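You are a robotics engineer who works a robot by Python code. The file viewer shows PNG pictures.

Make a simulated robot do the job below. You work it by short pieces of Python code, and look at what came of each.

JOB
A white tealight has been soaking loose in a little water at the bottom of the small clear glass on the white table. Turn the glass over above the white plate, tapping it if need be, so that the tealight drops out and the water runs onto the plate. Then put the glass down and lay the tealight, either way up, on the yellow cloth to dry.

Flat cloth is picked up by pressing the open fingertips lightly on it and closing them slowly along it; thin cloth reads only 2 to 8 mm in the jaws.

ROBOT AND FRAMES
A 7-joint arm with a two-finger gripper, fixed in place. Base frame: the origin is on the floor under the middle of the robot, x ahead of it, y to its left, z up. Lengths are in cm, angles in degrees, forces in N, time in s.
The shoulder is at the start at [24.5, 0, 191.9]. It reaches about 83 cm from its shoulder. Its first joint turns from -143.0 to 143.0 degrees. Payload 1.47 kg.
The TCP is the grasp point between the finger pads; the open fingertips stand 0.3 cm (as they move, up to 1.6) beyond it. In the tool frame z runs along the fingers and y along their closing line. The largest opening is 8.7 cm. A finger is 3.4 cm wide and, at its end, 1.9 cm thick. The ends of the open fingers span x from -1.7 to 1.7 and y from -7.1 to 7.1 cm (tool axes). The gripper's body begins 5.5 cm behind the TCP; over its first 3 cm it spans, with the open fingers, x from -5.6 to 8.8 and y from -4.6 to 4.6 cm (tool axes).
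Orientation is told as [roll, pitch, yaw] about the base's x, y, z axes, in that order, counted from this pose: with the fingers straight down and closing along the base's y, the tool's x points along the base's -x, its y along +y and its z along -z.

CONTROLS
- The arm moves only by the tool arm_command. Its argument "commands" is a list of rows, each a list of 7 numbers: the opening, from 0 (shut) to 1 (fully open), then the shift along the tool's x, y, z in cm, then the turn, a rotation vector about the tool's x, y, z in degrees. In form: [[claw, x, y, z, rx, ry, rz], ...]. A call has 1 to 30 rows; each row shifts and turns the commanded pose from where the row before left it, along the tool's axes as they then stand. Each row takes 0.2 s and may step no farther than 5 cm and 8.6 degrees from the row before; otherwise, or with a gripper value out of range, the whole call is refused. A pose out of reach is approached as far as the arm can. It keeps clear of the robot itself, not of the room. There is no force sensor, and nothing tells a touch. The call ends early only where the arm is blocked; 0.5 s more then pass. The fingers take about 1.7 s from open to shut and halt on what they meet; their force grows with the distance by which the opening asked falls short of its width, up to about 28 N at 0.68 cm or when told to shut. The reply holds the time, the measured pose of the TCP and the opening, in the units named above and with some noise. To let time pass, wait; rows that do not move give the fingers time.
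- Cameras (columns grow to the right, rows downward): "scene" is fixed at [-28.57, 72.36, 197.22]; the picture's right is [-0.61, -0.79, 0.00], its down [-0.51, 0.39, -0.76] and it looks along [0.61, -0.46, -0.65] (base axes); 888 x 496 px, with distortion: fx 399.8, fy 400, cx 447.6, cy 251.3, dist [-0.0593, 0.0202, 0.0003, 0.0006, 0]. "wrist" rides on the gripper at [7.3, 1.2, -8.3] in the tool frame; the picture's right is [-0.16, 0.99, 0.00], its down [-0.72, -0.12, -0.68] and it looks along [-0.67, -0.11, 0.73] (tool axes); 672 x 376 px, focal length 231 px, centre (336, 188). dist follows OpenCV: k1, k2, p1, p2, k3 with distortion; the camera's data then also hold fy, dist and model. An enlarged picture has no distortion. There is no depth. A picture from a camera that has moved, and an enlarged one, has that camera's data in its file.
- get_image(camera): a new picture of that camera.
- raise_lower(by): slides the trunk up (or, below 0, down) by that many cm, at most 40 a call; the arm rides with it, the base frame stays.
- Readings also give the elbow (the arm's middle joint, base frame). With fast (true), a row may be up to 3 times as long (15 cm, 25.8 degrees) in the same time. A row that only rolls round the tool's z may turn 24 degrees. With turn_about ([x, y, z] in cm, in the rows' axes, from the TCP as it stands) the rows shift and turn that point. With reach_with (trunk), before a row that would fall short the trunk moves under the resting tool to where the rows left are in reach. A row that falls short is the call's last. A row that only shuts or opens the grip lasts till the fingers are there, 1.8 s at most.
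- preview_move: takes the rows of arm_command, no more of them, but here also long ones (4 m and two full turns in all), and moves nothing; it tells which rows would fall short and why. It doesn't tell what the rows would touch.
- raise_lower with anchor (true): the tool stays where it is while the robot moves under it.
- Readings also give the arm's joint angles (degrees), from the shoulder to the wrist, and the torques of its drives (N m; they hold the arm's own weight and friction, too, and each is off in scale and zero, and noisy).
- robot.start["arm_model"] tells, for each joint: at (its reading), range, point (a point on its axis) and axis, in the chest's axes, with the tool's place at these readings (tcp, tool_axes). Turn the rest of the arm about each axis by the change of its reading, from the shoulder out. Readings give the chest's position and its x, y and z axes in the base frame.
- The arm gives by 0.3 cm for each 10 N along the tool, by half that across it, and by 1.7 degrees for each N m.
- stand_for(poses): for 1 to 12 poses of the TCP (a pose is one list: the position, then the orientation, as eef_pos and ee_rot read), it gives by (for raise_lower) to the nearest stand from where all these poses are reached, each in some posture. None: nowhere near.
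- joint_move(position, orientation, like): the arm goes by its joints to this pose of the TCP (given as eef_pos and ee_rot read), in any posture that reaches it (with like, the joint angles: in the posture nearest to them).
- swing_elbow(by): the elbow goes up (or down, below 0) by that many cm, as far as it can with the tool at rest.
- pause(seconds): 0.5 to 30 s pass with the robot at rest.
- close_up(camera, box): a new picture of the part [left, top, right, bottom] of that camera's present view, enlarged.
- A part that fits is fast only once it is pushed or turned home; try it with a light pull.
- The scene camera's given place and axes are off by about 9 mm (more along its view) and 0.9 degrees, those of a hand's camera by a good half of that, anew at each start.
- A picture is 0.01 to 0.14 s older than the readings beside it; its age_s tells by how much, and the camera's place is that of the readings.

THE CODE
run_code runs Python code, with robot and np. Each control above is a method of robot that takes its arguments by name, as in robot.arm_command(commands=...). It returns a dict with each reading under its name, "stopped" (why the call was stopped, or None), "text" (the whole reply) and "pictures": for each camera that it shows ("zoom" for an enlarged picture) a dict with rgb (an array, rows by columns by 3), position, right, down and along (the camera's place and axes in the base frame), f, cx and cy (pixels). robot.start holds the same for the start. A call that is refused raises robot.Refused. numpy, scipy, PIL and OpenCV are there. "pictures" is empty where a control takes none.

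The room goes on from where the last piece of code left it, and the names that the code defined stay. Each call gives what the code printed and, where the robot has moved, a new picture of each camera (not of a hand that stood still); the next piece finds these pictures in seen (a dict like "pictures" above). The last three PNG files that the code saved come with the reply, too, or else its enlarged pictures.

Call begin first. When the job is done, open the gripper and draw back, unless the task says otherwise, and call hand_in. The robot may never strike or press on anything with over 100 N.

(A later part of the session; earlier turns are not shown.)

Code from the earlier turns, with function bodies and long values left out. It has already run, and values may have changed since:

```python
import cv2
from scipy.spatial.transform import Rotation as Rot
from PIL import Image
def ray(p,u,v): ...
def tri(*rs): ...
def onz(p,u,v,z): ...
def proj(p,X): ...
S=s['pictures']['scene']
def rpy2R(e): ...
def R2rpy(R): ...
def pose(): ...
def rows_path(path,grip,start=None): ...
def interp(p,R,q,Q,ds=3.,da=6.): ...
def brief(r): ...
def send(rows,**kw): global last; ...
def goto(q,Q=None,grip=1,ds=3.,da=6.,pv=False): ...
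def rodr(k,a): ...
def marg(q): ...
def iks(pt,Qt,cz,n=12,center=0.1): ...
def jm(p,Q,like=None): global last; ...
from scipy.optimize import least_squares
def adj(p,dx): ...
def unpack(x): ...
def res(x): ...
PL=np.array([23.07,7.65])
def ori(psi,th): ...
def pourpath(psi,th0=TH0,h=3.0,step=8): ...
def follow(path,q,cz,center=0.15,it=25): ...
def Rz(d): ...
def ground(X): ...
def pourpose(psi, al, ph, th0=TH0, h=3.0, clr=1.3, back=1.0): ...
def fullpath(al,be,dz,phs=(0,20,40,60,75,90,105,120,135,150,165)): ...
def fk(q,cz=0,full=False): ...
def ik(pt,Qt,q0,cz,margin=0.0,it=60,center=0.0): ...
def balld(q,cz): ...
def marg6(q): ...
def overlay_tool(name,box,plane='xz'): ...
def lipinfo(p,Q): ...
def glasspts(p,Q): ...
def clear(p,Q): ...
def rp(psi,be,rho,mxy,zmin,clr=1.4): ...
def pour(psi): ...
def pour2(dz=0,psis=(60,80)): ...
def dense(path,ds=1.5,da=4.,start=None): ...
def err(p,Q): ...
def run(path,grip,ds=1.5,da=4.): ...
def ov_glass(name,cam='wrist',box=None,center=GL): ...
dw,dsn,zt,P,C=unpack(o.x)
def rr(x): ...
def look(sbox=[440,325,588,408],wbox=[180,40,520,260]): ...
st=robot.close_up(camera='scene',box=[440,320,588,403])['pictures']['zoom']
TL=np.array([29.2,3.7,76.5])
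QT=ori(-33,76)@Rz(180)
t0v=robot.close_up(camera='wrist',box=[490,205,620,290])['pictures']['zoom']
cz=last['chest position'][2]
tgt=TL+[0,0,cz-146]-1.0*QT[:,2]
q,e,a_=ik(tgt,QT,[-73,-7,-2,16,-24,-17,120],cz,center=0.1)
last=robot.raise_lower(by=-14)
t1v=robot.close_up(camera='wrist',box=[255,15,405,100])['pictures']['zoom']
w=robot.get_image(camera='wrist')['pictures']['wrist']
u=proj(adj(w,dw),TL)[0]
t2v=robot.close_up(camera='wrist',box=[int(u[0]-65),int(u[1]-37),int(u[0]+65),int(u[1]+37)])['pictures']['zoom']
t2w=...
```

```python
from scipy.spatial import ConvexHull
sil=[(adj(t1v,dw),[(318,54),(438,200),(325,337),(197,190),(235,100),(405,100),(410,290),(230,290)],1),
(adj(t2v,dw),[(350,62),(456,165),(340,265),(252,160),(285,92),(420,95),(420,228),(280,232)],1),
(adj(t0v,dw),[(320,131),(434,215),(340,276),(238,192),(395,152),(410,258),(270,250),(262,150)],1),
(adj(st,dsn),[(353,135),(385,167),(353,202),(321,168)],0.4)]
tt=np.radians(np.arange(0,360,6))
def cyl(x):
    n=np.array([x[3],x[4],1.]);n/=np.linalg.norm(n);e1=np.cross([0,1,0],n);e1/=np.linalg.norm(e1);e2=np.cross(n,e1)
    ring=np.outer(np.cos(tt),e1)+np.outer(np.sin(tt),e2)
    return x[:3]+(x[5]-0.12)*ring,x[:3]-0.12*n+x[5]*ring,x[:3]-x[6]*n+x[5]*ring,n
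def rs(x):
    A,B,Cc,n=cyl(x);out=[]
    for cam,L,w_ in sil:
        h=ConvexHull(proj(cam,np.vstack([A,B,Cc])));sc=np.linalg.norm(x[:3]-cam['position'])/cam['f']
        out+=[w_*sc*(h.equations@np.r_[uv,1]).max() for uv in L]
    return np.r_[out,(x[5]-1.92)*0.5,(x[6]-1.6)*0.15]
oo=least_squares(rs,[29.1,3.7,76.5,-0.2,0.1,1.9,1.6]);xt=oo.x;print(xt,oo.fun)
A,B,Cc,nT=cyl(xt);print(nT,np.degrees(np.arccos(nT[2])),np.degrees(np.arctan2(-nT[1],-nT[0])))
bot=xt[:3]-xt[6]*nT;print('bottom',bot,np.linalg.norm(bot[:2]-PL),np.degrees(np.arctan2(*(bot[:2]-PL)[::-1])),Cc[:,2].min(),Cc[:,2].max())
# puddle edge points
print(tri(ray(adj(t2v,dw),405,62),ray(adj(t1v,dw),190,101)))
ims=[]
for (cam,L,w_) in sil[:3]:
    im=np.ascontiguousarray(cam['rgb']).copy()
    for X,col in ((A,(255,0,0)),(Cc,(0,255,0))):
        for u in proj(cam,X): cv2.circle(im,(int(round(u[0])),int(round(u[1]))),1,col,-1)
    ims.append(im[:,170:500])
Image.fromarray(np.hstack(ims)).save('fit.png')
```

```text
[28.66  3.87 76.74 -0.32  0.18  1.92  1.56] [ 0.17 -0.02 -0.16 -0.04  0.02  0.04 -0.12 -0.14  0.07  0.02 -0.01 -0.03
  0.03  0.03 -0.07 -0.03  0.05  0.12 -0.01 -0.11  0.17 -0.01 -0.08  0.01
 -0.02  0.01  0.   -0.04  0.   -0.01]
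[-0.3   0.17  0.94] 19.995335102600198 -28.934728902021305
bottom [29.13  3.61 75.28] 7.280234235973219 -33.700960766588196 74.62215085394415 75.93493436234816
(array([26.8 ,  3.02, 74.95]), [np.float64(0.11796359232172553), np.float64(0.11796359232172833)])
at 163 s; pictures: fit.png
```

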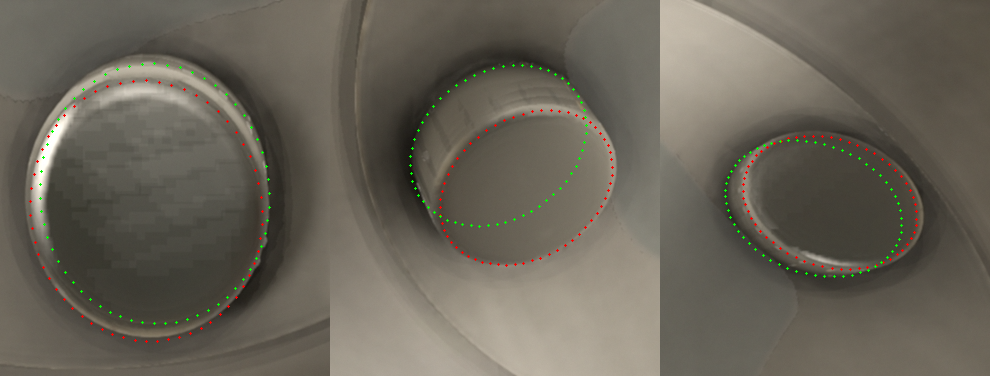

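```python
QT=ori(-32,71)@Rz(180);nT2=-QT[:,2]
TOP=xt[:3].copy();PT_=TOP+0.75*nT2
OP=0.57
cz=last['chest position'][2]
hov=PT_+3*nT2
run([(hov+[0,0,cz-148],QT)],OP,2,6)
last=robot.raise_lower(by=148-last['chest position'][2]);brief(last)
run([(hov,QT)],OP,1,3)
def ov_t(name,box):
    z=robot.close_up(camera='wrist',box=box)['pictures']['zoom'];zc=adj(z,dw);im=np.ascontiguousarray(z['rgb']).copy()
    A,B,Cc,n=cyl(xt)
    for X,col in ((A,(255,0,0)),(Cc,(0,255,0))):
        for u in proj(zc,X[::2]): cv2.circle(im,(int(round(u[0])),int(round(u[1]))),1,col,-1)
    p,R=pose();w_=last['grip_width']/2
    for X in ([0,0,1.6],[1.7,w_,1.6],[-1.7,w_,1.6],[1.7,-w_,1.6],[-1.7,-w_,1.6]):
        u=proj(zc,p+R@np.array(X))[0];cv2.circle(im,(int(round(u[0])),int(round(u[1]))),2,(0,255,255),-1)
    Image.fromarray(im).save(name);return z
ov_t('o1.png',[190,50,470,210])
robot.close_up(camera='scene',box=[430,305,578,388]);
```

```text
t 166.4 pos [27.69, 4.54, 87.19] rot [-0.2, -19.2, -32.4] w 5.09 q [-65.3, -6.8, -7.7, 16.0, -43.7, -17.7, 122.5] elbow [18.69, -1.02, 119.75] chest z 155.02 STOP None
   err [ 0.07  0.02 -0.12] [-0.27 -0.07 -0.47]
t 167.8 pos [27.72, 4.61, 80.14] rot [-0.3, -19.2, -32.4] w 5.09 q [-67.8, -6.7, -7.4, 16.1, -42.0, -18.1, 123.7] elbow [18.61, -1.47, 112.57] chest z 147.99 STOP None
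t 168.5 pos [27.8, 4.49, 80.43] rot [0.4, -18.8, -32.1] w 5.09 q [-68.0, -7.2, -7.4, 16.6, -41.7, -17.9, 122.8] elbow [18.5, -1.91, 112.73] chest z 147.99 STOP None
   err [ 0.18 -0.03  0.14] [ 0.43 -0.03  0.03]
at 168 s; pictures: scene, wrist, o1.png
```

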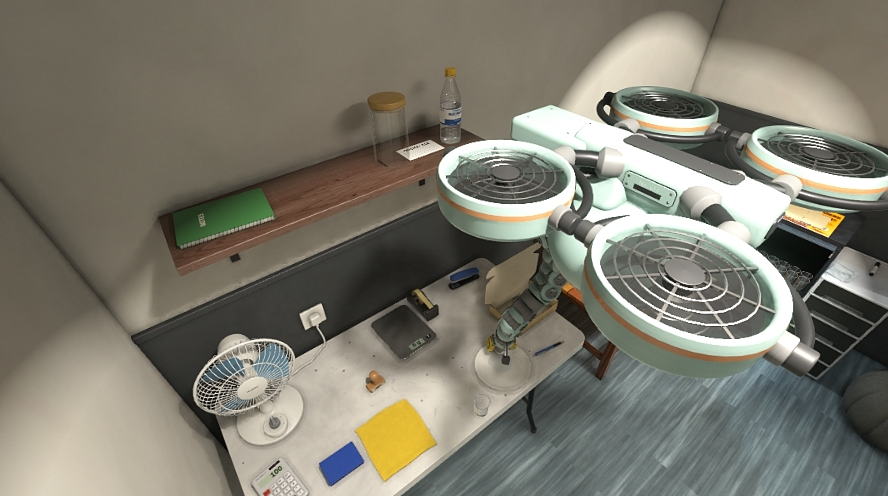

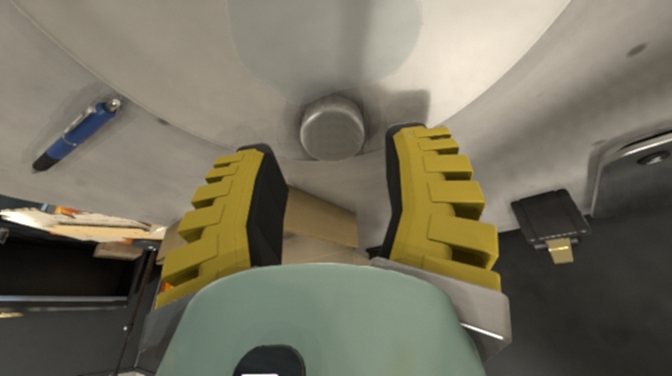

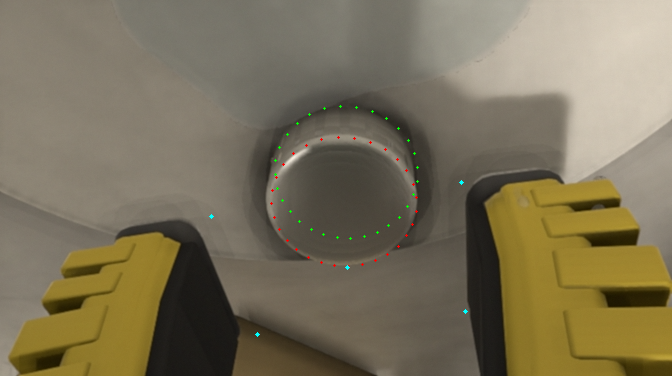

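```python
OP=0.51
print(last['joint torques'])
run([(PT_+1.2*nT2,QT)],OP,0.6,3);print(last['joint torques'])
run([(PT_+0.4*nT2,QT)],OP,0.3,3);print(last['joint torques'])
p,R=pose();print('TCP rel top (tool axes)',R.T@(TOP-p))
ov_t('o1.png',[210,80,450,220])
sv=robot.close_up(camera='scene',box=[430,305,578,388])['pictures']['zoom'];Image.fromarray(sv['rgb']).save('o2.png')
```

```text
[0.38, 1.08, -1.27, 2.36, -0.54, -0.11, 0.02]
t 169.7 pos [27.76, 4.09, 78.53] rot [-0.1, -19.2, -32.0] w 4.65 q [-66.3, -5.4, -6.4, 13.3, -44.4, -16.1, 128.5] elbow [19.47, -0.56, 111.82] chest z 147.99 STOP None
   err [-0.36 -0.11 -0.06] [-0.19 -0.12 -0.03]
[0.36, 0.5, -0.91, 2.34, -0.34, -0.1, -0.08]
t 170.9 pos [28.48, 4.12, 77.59] rot [-0.2, -18.9, -32.0] w 4.65 q [-65.1, -4.5, -5.4, 11.9, -43.8, -14.9, 129.4] elbow [20.45, 0.2, 111.74] chest z 147.99 STOP None
   err [ 0.14  0.05 -0.24] [-0.11  0.19 -0.06]
[0.5, 0.93, -1.46, 1.5, -0.33, -0.18, -0.1]
TCP rel top (tool axes) [ 0.   -0.11  0.89]
at 171 s; pictures: scene, wrist, o1.png, o2.png
```

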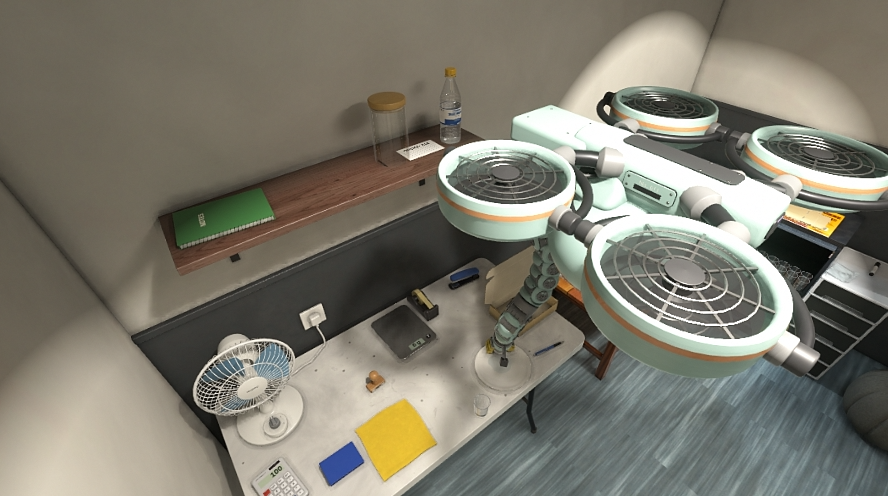

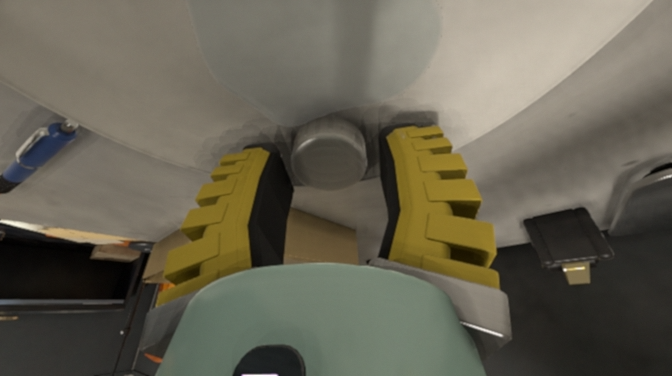

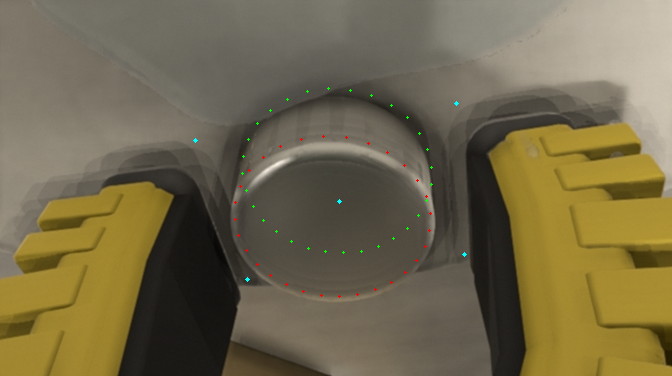

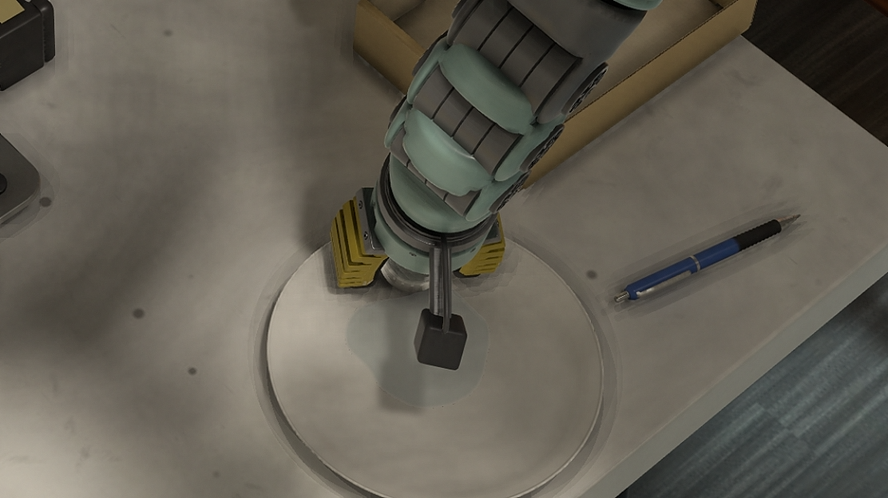

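```python
send([[OP,0,-0.05,0.15,0,0,0],[OP,0,-0.05,0.15,0,0,0]]);print(last['joint torques'])
p,R=pose();print('TCP rel top (tool axes)',R.T@(TOP-p))
ov_t('o1.png',[210,80,450,220])
send([[g,0,0,0,0,0,0] for g in (0.47,0.43,0.39,0.39,0.39)]);print(last['joint torques'])
ov_t('o2.png',[210,80,450,220]);
```

```text
t 171.7 pos [28.37, 3.96, 77.3] rot [-0.1, -18.7, -32.0] w 4.65 q [-65.0, -4.2, -5.3, 11.2, -44.8, -14.5, 131.1] elbow [20.39, 0.07, 111.55] chest z 147.99 STOP None
[0.13, 1.18, -1.24, 1.9, -0.32, -0.08, -0.06]
TCP rel top (tool axes) [-0.1   0.08  0.62]
t 173.0 pos [28.36, 3.94, 77.3] rot [-0.2, -18.7, -32.0] w 3.52 q [-65.0, -4.2, -5.3, 11.2, -44.8, -14.5, 131.1] elbow [20.39, 0.07, 111.55] chest z 147.99 STOP None
[0.52, 0.88, -1.25, 1.85, -0.38, -0.15, -0.05]
at 173 s; pictures: scene, wrist, o1.png, o2.png
```

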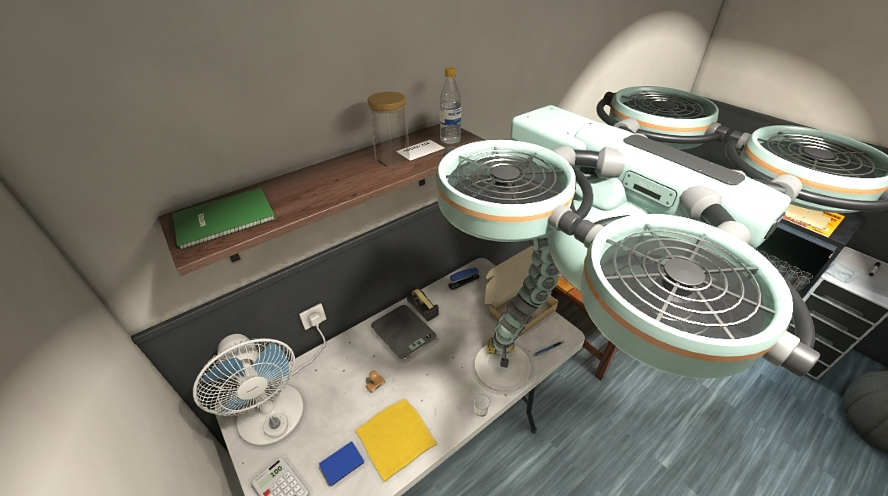

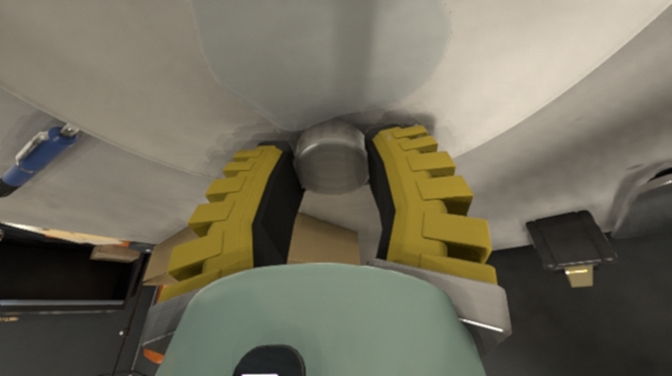

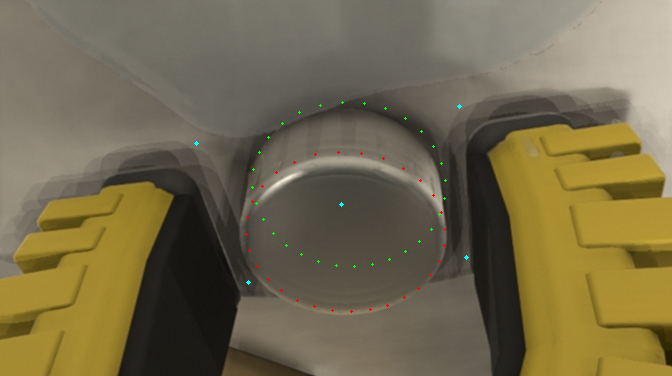

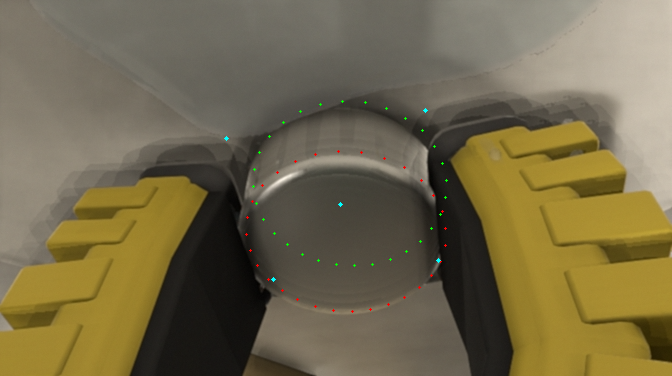

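```python
send([[g,0,0,0,0,0,0] for g in (0.34,0.34,0.34,0.34)]);print(last['joint torques'])
ov_t('o2.png',[210,80,450,220]);
```

```text
t 174.6 pos [28.47, 3.9, 77.41] rot [-0.2, -18.7, -32.0] w 3.32 q [-65.0, -4.3, -5.3, 11.4, -44.5, -14.6, 130.6] elbow [20.34, 0.08, 111.52] chest z 147.99 STOP None
[0.4, 1.0, -0.18, 1.34, -0.51, -0.46, -0.07]
at 175 s; pictures: scene, wrist, o2.png
```

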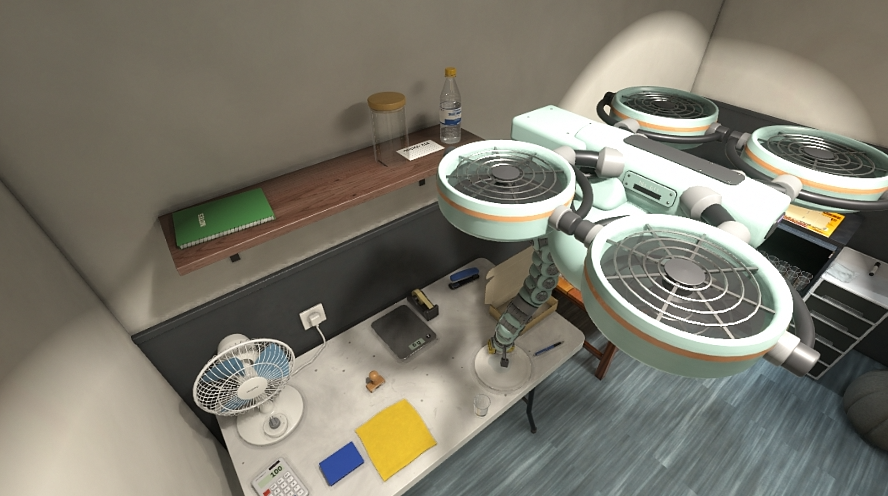

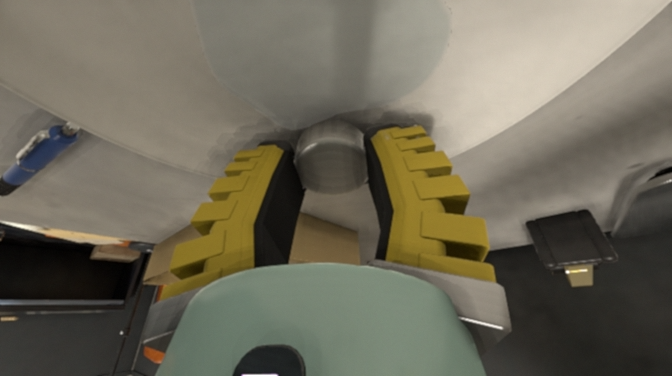

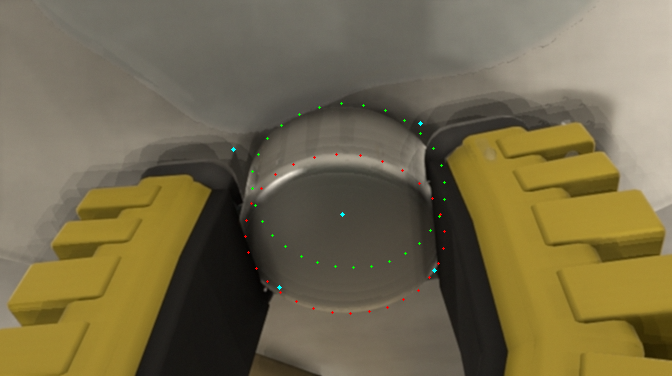

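```python
GT=0.33
p,R=pose();TOPT=R.T@(TOP-p)
send([[GT,0,0,-0.3,0,0,0]]*3+[[GT,0,0,-0.7,0,0,0]]*3)
zz=robot.close_up(camera='wrist',box=[210,80,450,220])
robot.close_up(camera='scene',box=[430,305,578,388]);
```

```text
t 176.4 pos [27.79, 4.53, 80.27] rot [-0.2, -18.7, -31.9] w 3.21 q [-66.6, -7.0, -7.4, 16.3, -42.1, -17.9, 121.8] elbow [18.78, -1.42, 112.66] chest z 147.99 STOP None
at 176 s; pictures: scene, wrist, 215_zoom.png, 216_zoom.png
```

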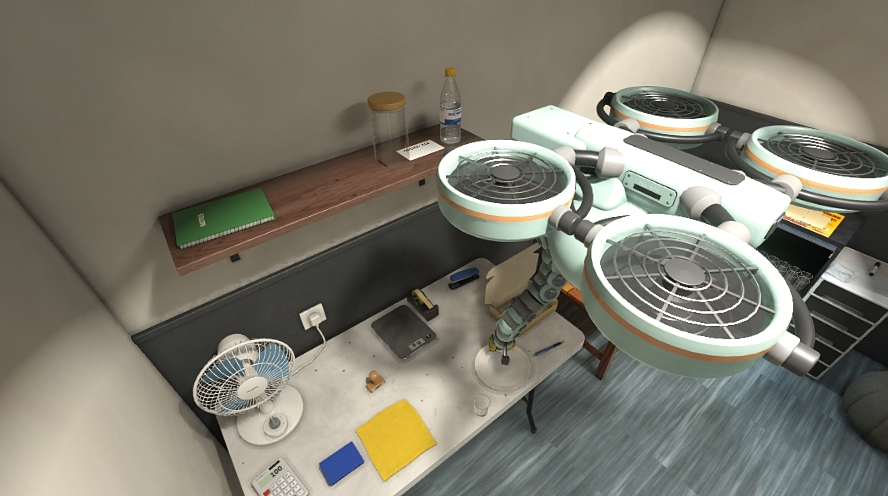

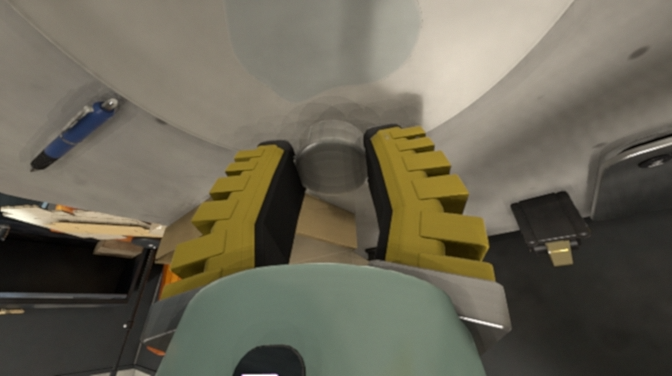

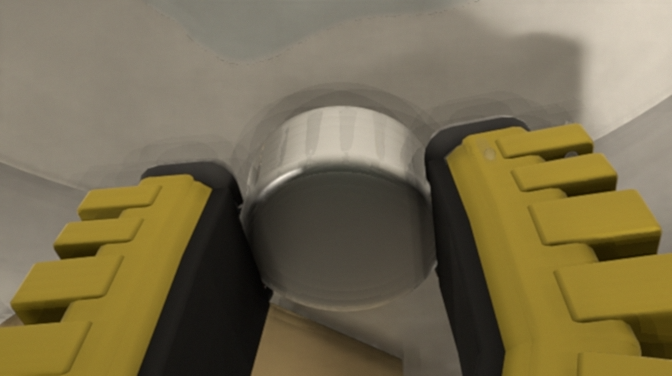

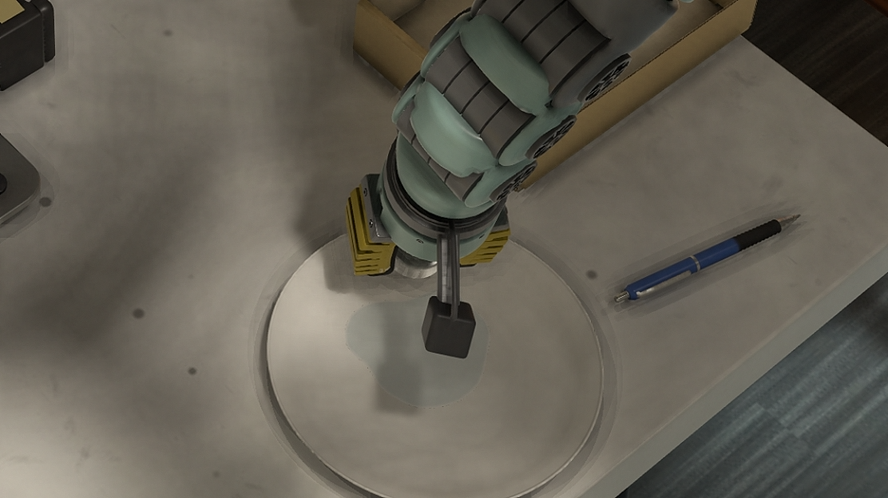

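```python
last=robot.raise_lower(by=7);brief(last)
QC=rpy2R([0,0,10])
cz=last['chest position'][2]
rel=[(26.5,14,-66),(26,25,-62),(25.5,34,-56),(25.3,42,-48),(25.3,50,-37)]
p,R=pose()
path=[(np.array([x,y,cz+z]),R@Rot.from_rotvec(Rot.from_matrix(R.T@QC).as_rotvec()*min(1,(i+1)/2)).as_matrix()) for i,(x,y,z) in enumerate(rel)]
Qs,w,m,j=follow(dense(path,3,6),last['joint angles'],cz,center=0.05,it=10);print(w,m,j,Qs[::4].round(),Qs[-1])
print(robot.preview_move(commands=rows_path(path,GT))['text'])
```

```text
t 177.8 pos [27.61, 4.52, 87.23] rot [-0.2, -18.7, -32.0] w 3.21 q [-67.3, -6.9, -7.3, 16.3, -41.7, -17.9, 122.4] elbow [18.51, -1.6, 119.93] chest z 155.03 STOP None
0.8479802954410669 24.32367258628339 20.217548162920266 [[-68.  -7.  -8.  17. -39. -19. 115.]
 [-71.  -3.  -9.  18. -27. -21.  86.]
 [-71.   2.  -9.  17. -19. -25.  68.]
 [-71.   9. -12.  15. -21. -29.  73.]
 [-71.  16. -12.  10. -16. -31.  79.]
 [-95.  28.   4.  -0.   2. -27.  77.]] [-94.95  27.59   3.9   -0.03   1.68 -27.34  77.23]
would fall short: row 5 (row 5: the arm can't take that pose from this posture; short by 1.0 cm and 0.0 degrees; the last pose is in reach with the trunk moved by -5.0 cm; with reach_with the robot looks for a place from which the rows are in reach)
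at 178 s; pictures: scene, wrist
```

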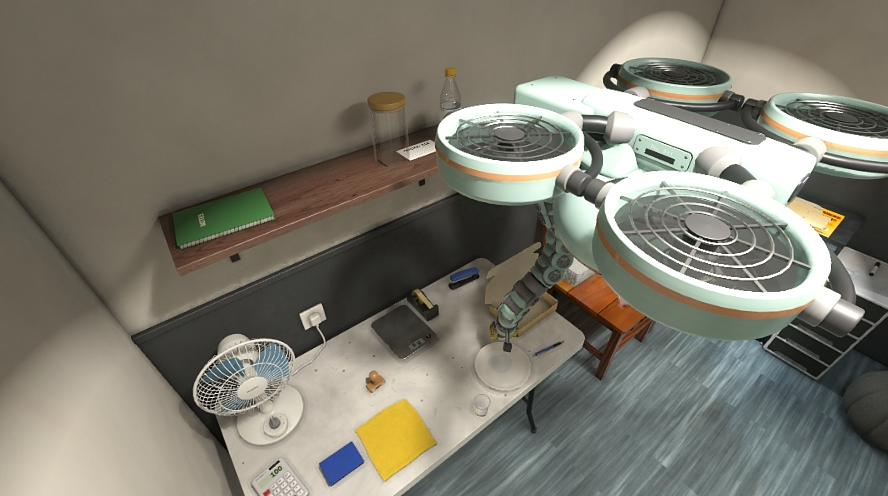

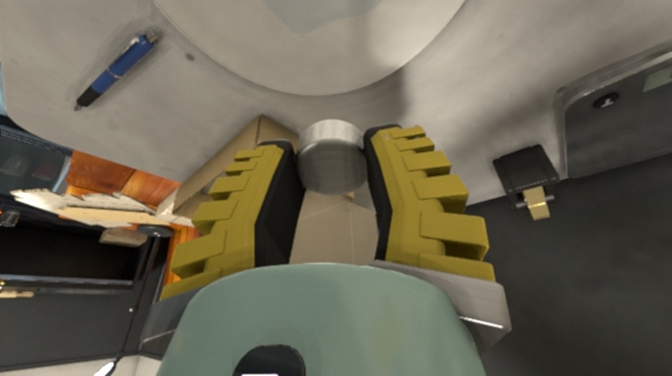

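```python
run(path[:3],GT,2,5)
last=robot.raise_lower(by=-12);brief(last)
cz=last['chest position'][2]
path2=[(np.array([25.3,42,cz-47.5]),QC),(np.array([25.3,48.2,cz-37]),QC)]
t=robot.preview_move(commands=rows_path(path2,GT))['text'];print(t)
if t.startswith('every'):
    run(path2,GT,2,5)
    last=robot.raise_lower(by=-20);brief(last)
```

```text
t 181.7 pos [25.52, 33.92, 98.93] rot [-0.1, 0.0, 10.3] w 3.21 q [-75.0, 7.4, -8.6, 15.1, -16.0, -27.9, 73.2] elbow [23.7, 18.54, 125.36] chest z 155.04 STOP None
   err [ 0.02 -0.08 -0.1 ] [-0.1  -0.02  0.3 ]
t 183.7 pos [25.3, 34.08, 87.02] rot [-0.1, 0.0, 10.3] w 3.21 q [-75.9, 7.5, -8.1, 14.8, -15.0, -27.7, 73.8] elbow [23.58, 18.56, 113.57] chest z 143.44 STOP None
every row is in reach
t 186.8 pos [25.2, 48.0, 106.44] rot [-0.1, 0.0, 9.7] w 3.21 q [-74.2, 22.6, -10.3, 7.8, -7.8, -33.3, 82.3] elbow [25.82, 31.58, 128.76] chest z 143.09 STOP None
   err [-0.1 -0.2  0. ] [-0.1  -0.02 -0.3 ]
t 189.8 pos [25.34, 47.92, 86.57] rot [0.0, -0.1, 9.7] w 3.21 q [-73.5, 22.6, -10.8, 7.7, -8.2, -33.4, 82.5] elbow [25.86, 31.5, 108.92] chest z 122.97 STOP None
at 190 s; pictures: scene, wrist
```

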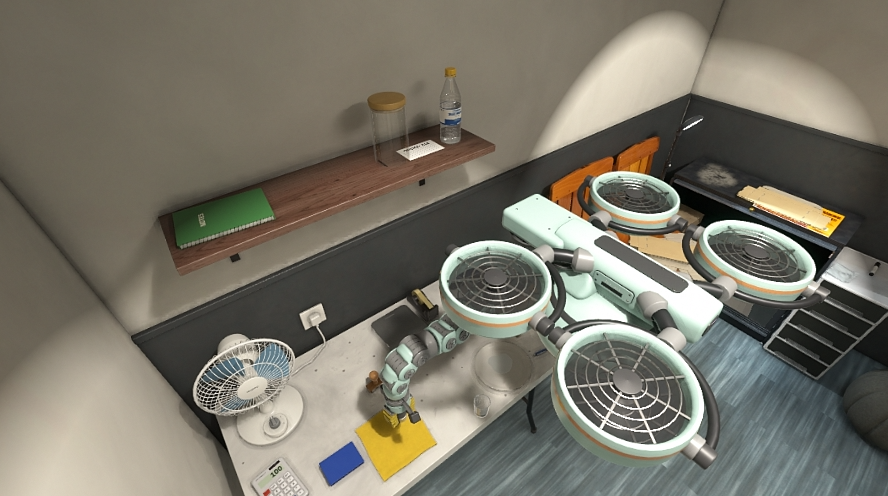

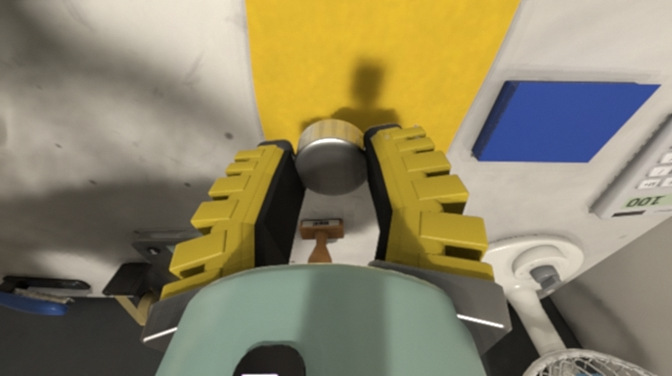

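```python
last=robot.raise_lower(by=-8.5);brief(last)
run([(np.array([25.3,48.6,77.6]),QC)],GT,0.4,2);print(last['joint torques'])
def zs_():
    robot.close_up(camera='scene',box=[325,385,473,468])
    robot.close_up(camera='wrist',box=[210,80,450,220])
for k in range(3):
    p,R=pose()
    if p[2]<76.65: break
    send([[GT,0,0,min(0.35,p[2]-76.55),0,0,0],[GT,0,0,0,0,0,0]]);print(last['joint torques'])
zs_()
```

```text
t 191.4 pos [25.45, 47.88, 78.05] rot [0.0, -0.1, 9.7] w 3.21 q [-74.1, 22.5, -10.4, 7.8, -7.9, -33.3, 82.3] elbow [26.11, 31.56, 100.18] chest z 114.62 STOP None
t 192.4 pos [25.02, 48.7, 77.57] rot [-0.1, 0.0, 9.7] w 3.21 q [-75.4, 24.8, -9.3, 3.9, -4.9, -30.4, 83.5] elbow [25.82, 32.79, 101.9] chest z 114.62 STOP None
   err [-0.28  0.1  -0.03] [-0.1  -0.02 -0.3 ]
[1.12, 13.78, -1.15, 3.67, -0.14, 0.11, -0.07]
t 193.0 pos [25.22, 48.63, 77.21] rot [0.1, 0.0, 10.2] w 3.21 q [-75.8, 25.2, -9.0, 3.2, -4.5, -29.7, 83.1] elbow [25.81, 32.81, 102.1] chest z 114.62 STOP None
[-0.04, 13.5, -0.84, 4.85, -0.01, 0.04, -0.02]
t 193.5 pos [25.08, 48.66, 76.85] rot [0.0, 0.0, 10.2] w 3.21 q [-76.1, 25.2, -8.8, 2.8, -4.3, -29.3, 83.1] elbow [26.04, 32.89, 102.04] chest z 114.62 STOP None
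[0.95, 13.2, -0.62, 3.29, -0.14, 0.04, -0.03]
t 194.0 pos [24.93, 48.57, 76.74] rot [0.0, 0.0, 10.2] w 3.3 q [-76.6, 25.5, -8.5, 2.3, -4.0, -28.8, 83.1] elbow [26.02, 33.03, 102.54] chest z 114.63 STOP None
[0.91, 8.06, 0.21, -0.04, -0.42, -0.01, 0.01]
at 195 s; pictures: scene, wrist, 232_zoom.png, 233_zoom.png
```

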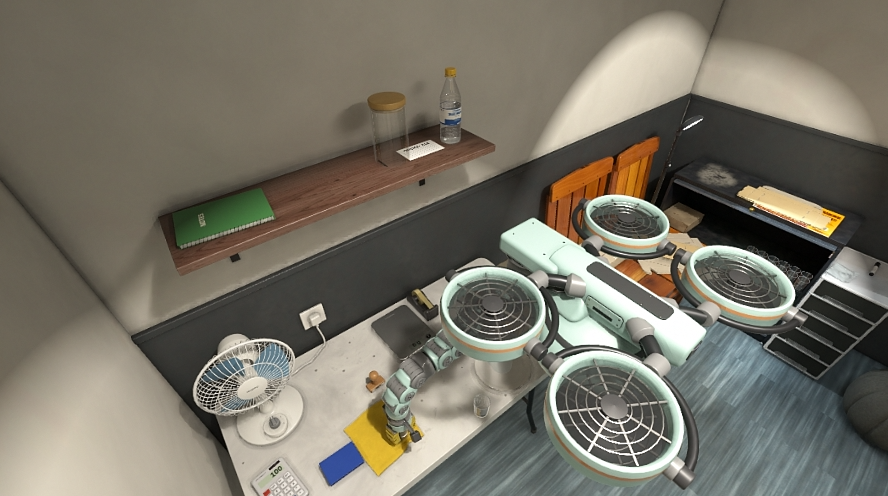

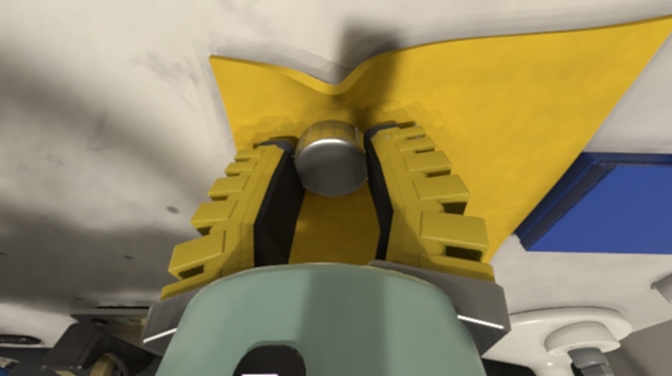

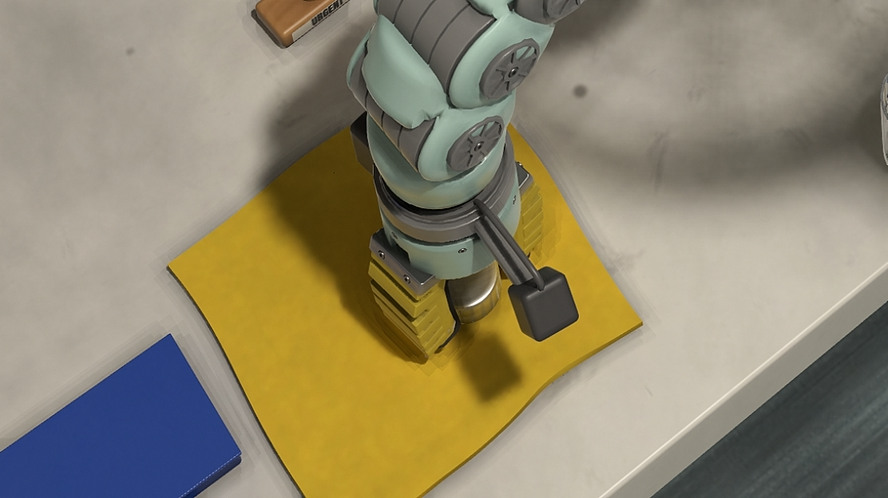

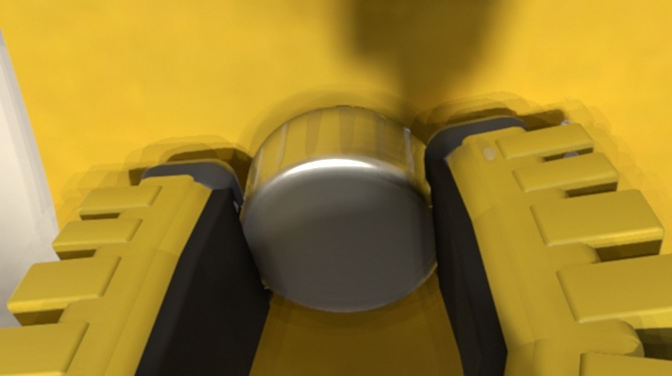

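```python
send([[GT,0,0,-1.2,0,0,0],[GT,0,0,-0.3,0,0,0]]);print(last['joint torques'])
last=robot.pause(seconds=1.0)
sc1=robot.close_up(camera='scene',box=[290,375,490,487])['pictures']['zoom']
```

```text
t 197.5 pos [25.21, 48.73, 78.09] rot [0.0, -0.1, 10.2] w 3.2 q [-74.2, 24.8, -10.1, 4.2, -5.4, -30.7, 83.3] elbow [25.79, 32.91, 102.5] chest z 114.62 STOP None
[-0.15, 13.29, -0.59, 3.71, -0.02, 0.05, -0.02]
at 199 s; pictures: scene, wrist, 237_zoom.png
```

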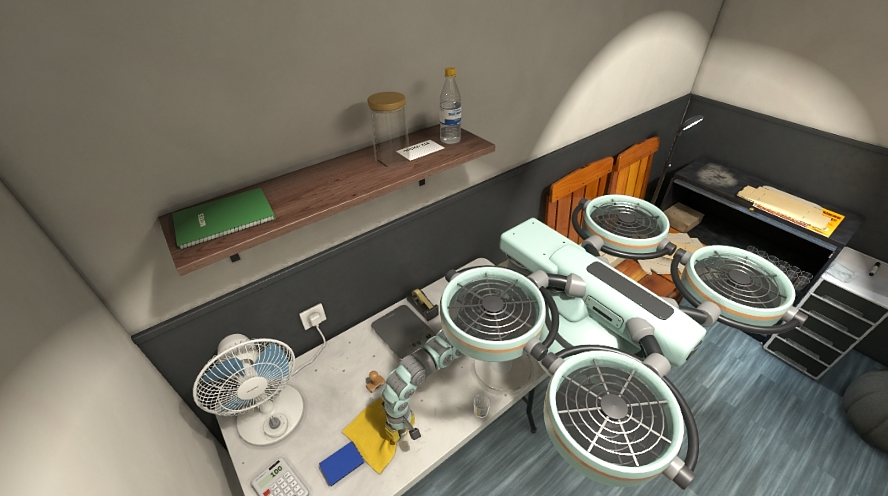

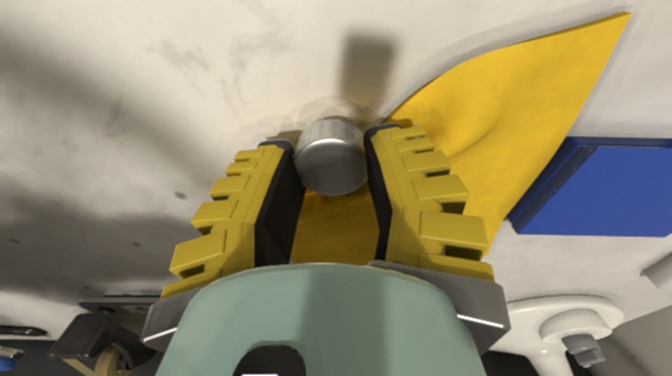

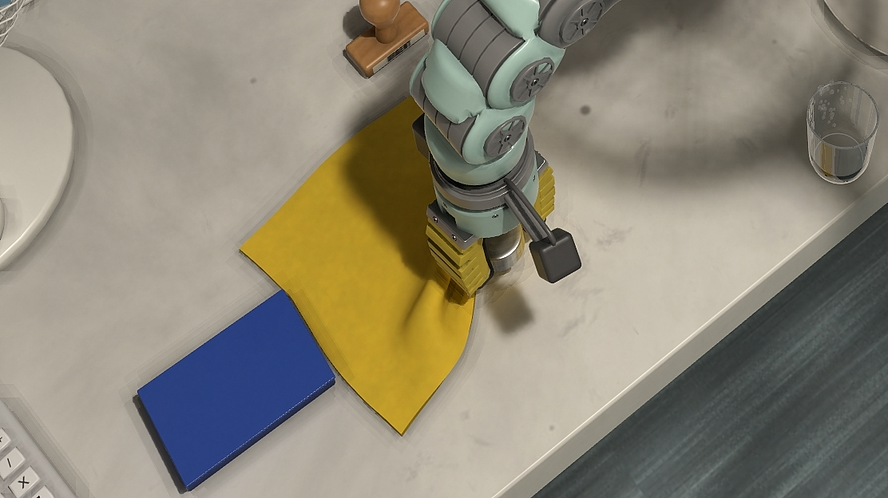

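```python
last=robot.raise_lower(by=4);brief(last)
robot.close_up(camera='scene',box=[290,375,490,487])
last=robot.raise_lower(by=16);brief(last)
cz=last['chest position'][2]
run([(np.array([24,38,cz-40.]),QC)],GT,2,5)
sc2=robot.close_up(camera='scene',box=[290,375,490,487])['pictures']['zoom']
wc2=robot.get_image(camera='wrist')['pictures']['wrist']
```

```text
t 199.7 pos [25.1, 48.61, 82.04] rot [0.0, 0.0, 10.2] w 3.2 q [-73.2, 24.7, -10.9, 4.6, -5.9, -31.2, 83.6] elbow [26.18, 32.52, 105.89] chest z 118.34 STOP None
t 202.4 pos [25.07, 48.77, 97.94] rot [0.0, 0.0, 10.2] w 3.2 q [-74.0, 24.7, -10.3, 4.5, -5.6, -31.1, 83.3] elbow [26.14, 32.48, 121.67] chest z 134.44 STOP None
t 204.2 pos [24.31, 37.83, 94.58] rot [-0.2, 0.0, 10.2] w 3.2 q [-55.3, 8.4, -34.7, 18.4, -63.3, -36.2, 61.2] elbow [18.79, 22.24, 114.96] chest z 133.42 STOP None
   err [ 0.31 -0.17  0.14] [-0.2  -0.04  0.2 ]
at 204 s; pictures: scene, wrist, 240_zoom.png, 243_zoom.png
```

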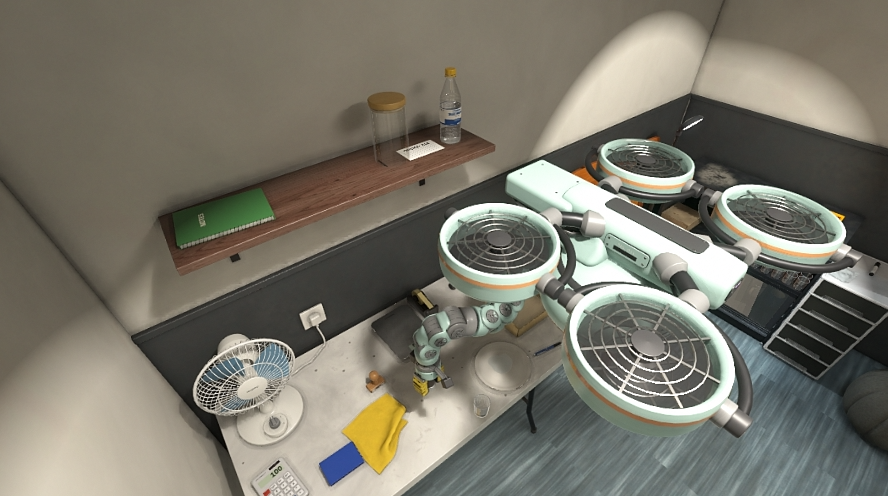

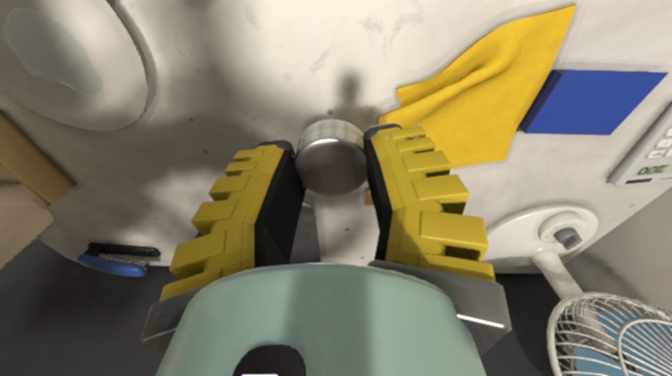

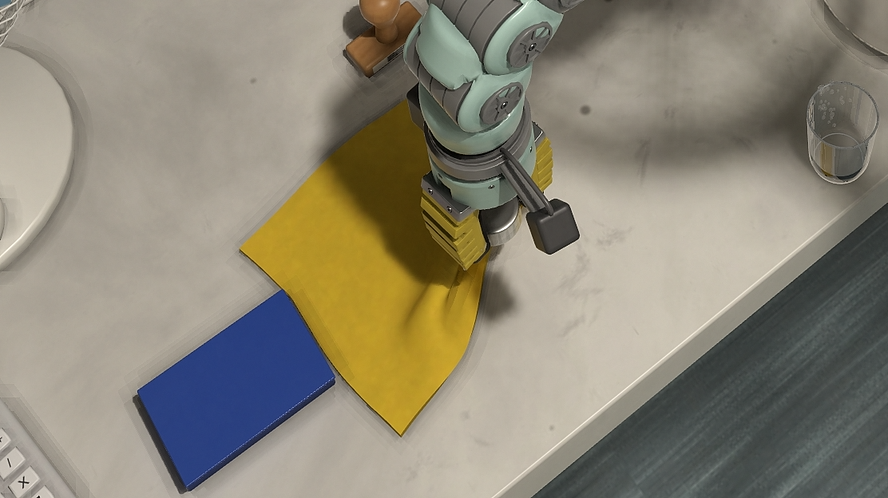

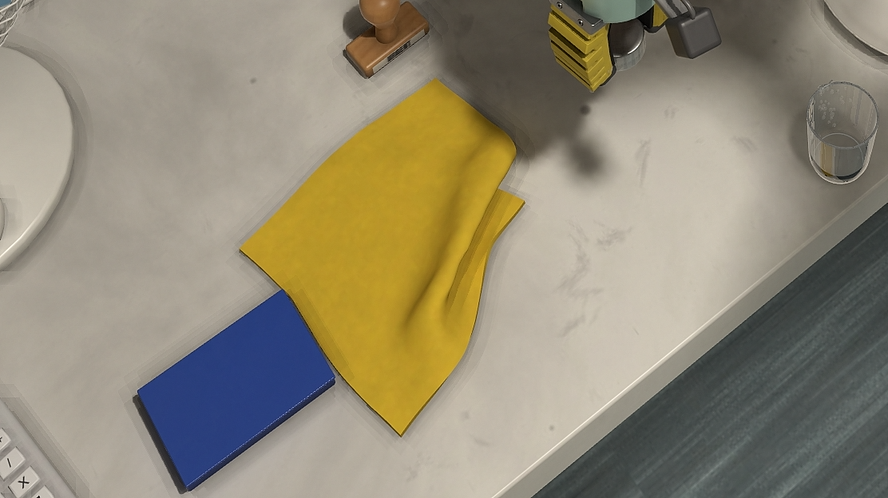

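```python
SS=adj(S,dsn);S2=adj(sc2,dsn)
old=np.array([onz(SS,*px,74.2) for px in [(405,399),(438,443),(385,481),(355,431)]])
new=np.array([onz(S2,*px,74.2) for px in [(437,78),(525,202),(401,436),(239,249)]])
print(old,new,new-old,sep='\n')
def ymask(cam,box=None):
    h=cv2.cvtColor(np.ascontiguousarray(cam['rgb']),cv2.COLOR_RGB2HSV)
    m=((h[...,0]>18)&(h[...,0]<32)&(h[...,1]>150)&(h[...,2]>40)).astype(np.uint8)
    n,lab,stt,_=cv2.connectedComponentsWithStats(m);k=1+np.argmax(stt[1:,4]);m=(lab==k).astype(np.uint8)
    cnt=max(cv2.findContours(m,cv2.RETR_EXTERNAL,cv2.CHAIN_APPROX_NONE)[0],key=len)[:,0]
    X=np.array([onz(cam,*map(float,uv),74.3)[:2] for uv in cnt[::2]],np.float32);mm=cv2.moments(X)
    return X,np.array([mm['m10'],mm['m01']])/mm['m00'],abs(mm['m00'])
X0,c0,a0=ymask(SS);X1,c1,a1=ymask(S2);print(c0,a0,c1,a1,np.linalg.norm(c1-c0))
A_=old[:,:2]-old[:,:2].mean(0);B_=new[:,:2]-new[:,:2].mean(0)
print('turn',np.degrees(np.arctan2((A_[:,0]*B_[:,1]-A_[:,1]*B_[:,0]).sum(),(A_*B_).sum())),'corner mean shift',(new-old).mean(0))
print('notebook',[onz(S2,*px,75)[:2] for px in [(282,290),(335,378),(189,487),(138,392)]],[onz(SS,*px,75)[:2] for px in [(352,441),(364,461),(331,486),(319,464)]])
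print('stamp',[onz(S2,*px,74)[:2] for px in [(368,78),(430,40)]])
def topview(cam,x0=10,x1=48,y0=32,y1=72,z=74.3,sc=18):
    xs=x1-np.arange(int((x1-x0)*sc))/sc;ys=y1-np.arange(int((y1-y0)*sc))/sc
    Xg,Yg=np.meshgrid(xs,ys,indexing='ij');uv=proj(cam,np.c_[Xg.ravel(),Yg.ravel(),np.full(Xg.size,z)]).reshape(*Xg.shape,2).astype(np.float32)
    im=cv2.remap(np.ascontiguousarray(cam['rgb']),uv[...,0],uv[...,1],cv2.INTER_LINEAR)
    for x in range(x0,x1+1):
        for y in range(y0,y1+1):
            if x%5==0 and y%5==0:
                cv2.circle(im,(int((y1-y)*sc),int((x1-x)*sc)),2,(255,0,0),-1);cv2.putText(im,f'{x},{y}',(int((y1-y)*sc)+3,int((x1-x)*sc)-3),0,0.33,(0,0,0))
    cv2.polylines(im,[np.c_[(y1-old[:,1])*sc,(x1-old[:,0])*sc].astype(np.int32)],True,(0,0,255),1)
    return im
Image.fromarray(topview(S2)).save('top.png')
```

```text
[[34.47 41.36 74.2 ]
 [15.98 41.65 74.2 ]
 [16.66 60.26 74.2 ]
 [35.06 59.87 74.2 ]]
[[40.05 44.86 74.2 ]
 [27.4  45.04 74.2 ]
 [19.19 60.58 74.2 ]
 [37.44 63.31 74.2 ]]
[[ 5.58  3.5  -0.  ]
 [11.42  3.39  0.  ]
 [ 2.52  0.31  0.  ]
 [ 2.38  3.44  0.  ]]
[26.01 50.8 ] 335.41848362773817 [31.08 53.83] 291.2582946066468 5.90372981282524
turn 13.224436853034543 corner mean shift [ 5.47  2.66 -0.  ]
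notebook [array([32.45, 62.32]), array([24.86, 62.29]), array([24.82, 73.1 ]), array([32.4 , 73.23])] [array([32.42, 62.21]), array([24.93, 62.29]), array([24.63, 73.18]), array([32.32, 73.25])]
stamp [array([43.56, 49.08]), array([43.36, 43.5 ])]
at 204 s; pictures: top.png
```

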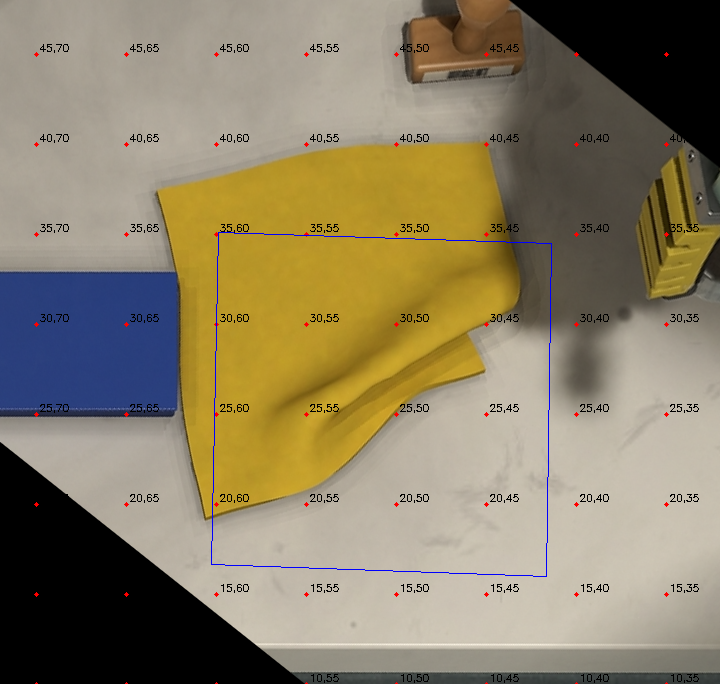

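```python
PK=np.array([27.5,29.5,76.3])
path=[(np.array([26.5,33,86.]),QC),(PK+[0,0,4],QC),(PK+[0,0,0.9],QC)]
t=robot.preview_move(commands=rows_path(path+[(PK,QC)],GT))['text'];print(t)
if t.startswith('every'):
    run(path[:2],GT,1.5,4);run(path[2:],GT,0.7,4);print(last['joint torques'])
    for k in range(4):
        tq0=np.array(last['joint torques'])
        send([[GT,0,0,0.2,0,0,0]]);print(last['joint torques'])
        if last['eef_pos'][2]<76.36 or tq0[1]-last['joint torques'][1]>1.5: break
    robot.close_up(camera='wrist',box=[210,80,450,220]);robot.close_up(camera='scene',box=[375,350,523,433])
```

```text
every row is in reach
t 207.0 pos [27.15, 29.45, 80.21] rot [-0.1, 0.1, 9.9] w 3.2 q [-49.5, 0.6, -25.6, 18.9, -51.8, -27.6, 51.0] elbow [19.96, 16.18, 106.38] chest z 134.12 STOP None
   err [-0.35 -0.05 -0.09] [-0.12  0.08 -0.1 ]
t 208.4 pos [27.67, 29.49, 77.21] rot [0.6, 0.0, 9.8] w 3.2 q [-44.4, 1.2, -23.2, 15.9, -48.1, -25.0, 54.0] elbow [21.0, 16.09, 105.29] chest z 134.12 STOP None
   err [ 0.17 -0.01  0.01] [ 0.59  0.1  -0.2 ]
[0.86, 7.07, -4.97, 2.62, 0.01, 0.24, -0.04]
t 208.9 pos [27.78, 29.76, 77.17] rot [0.7, -0.1, 9.8] w 3.2 q [-44.1, 1.4, -23.1, 15.6, -47.9, -24.9, 54.4] elbow [21.46, 16.05, 105.11] chest z 134.12 STOP None
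[0.42, 5.59, -5.42, 2.73, -0.03, 0.08, -0.03]
t 209.4 pos [27.72, 29.7, 76.96] rot [0.6, -0.1, 9.9] w 3.2 q [-43.9, 1.5, -23.0, 15.4, -47.8, -24.8, 54.8] elbow [21.47, 16.07, 104.98] chest z 134.12 STOP None
[0.76, 5.42, -5.2, 2.46, 0.03, 0.05, -0.07]
t 210.1 pos [27.68, 29.5, 76.72] rot [0.6, 0.0, 9.9] w 3.2 q [-43.7, 1.5, -22.9, 15.2, -47.7, -24.6, 55.0] elbow [21.71, 16.27, 104.84] chest z 134.12 STOP None
[1.02, 6.34, -4.61, 2.94, -0.06, 0.14, -0.1]
t 210.7 pos [27.92, 29.55, 76.48] rot [0.6, -0.1, 9.9] w 3.2 q [-43.4, 1.6, -22.7, 15.0, -47.4, -24.5, 55.3] elbow [21.71, 16.12, 104.67] chest z 134.12 STOP None
[0.26, 5.88, -5.39, 2.55, -0.09, 0.03, -0.04]
at 211 s; pictures: scene, wrist, 253_zoom.png, 254_zoom.png
```

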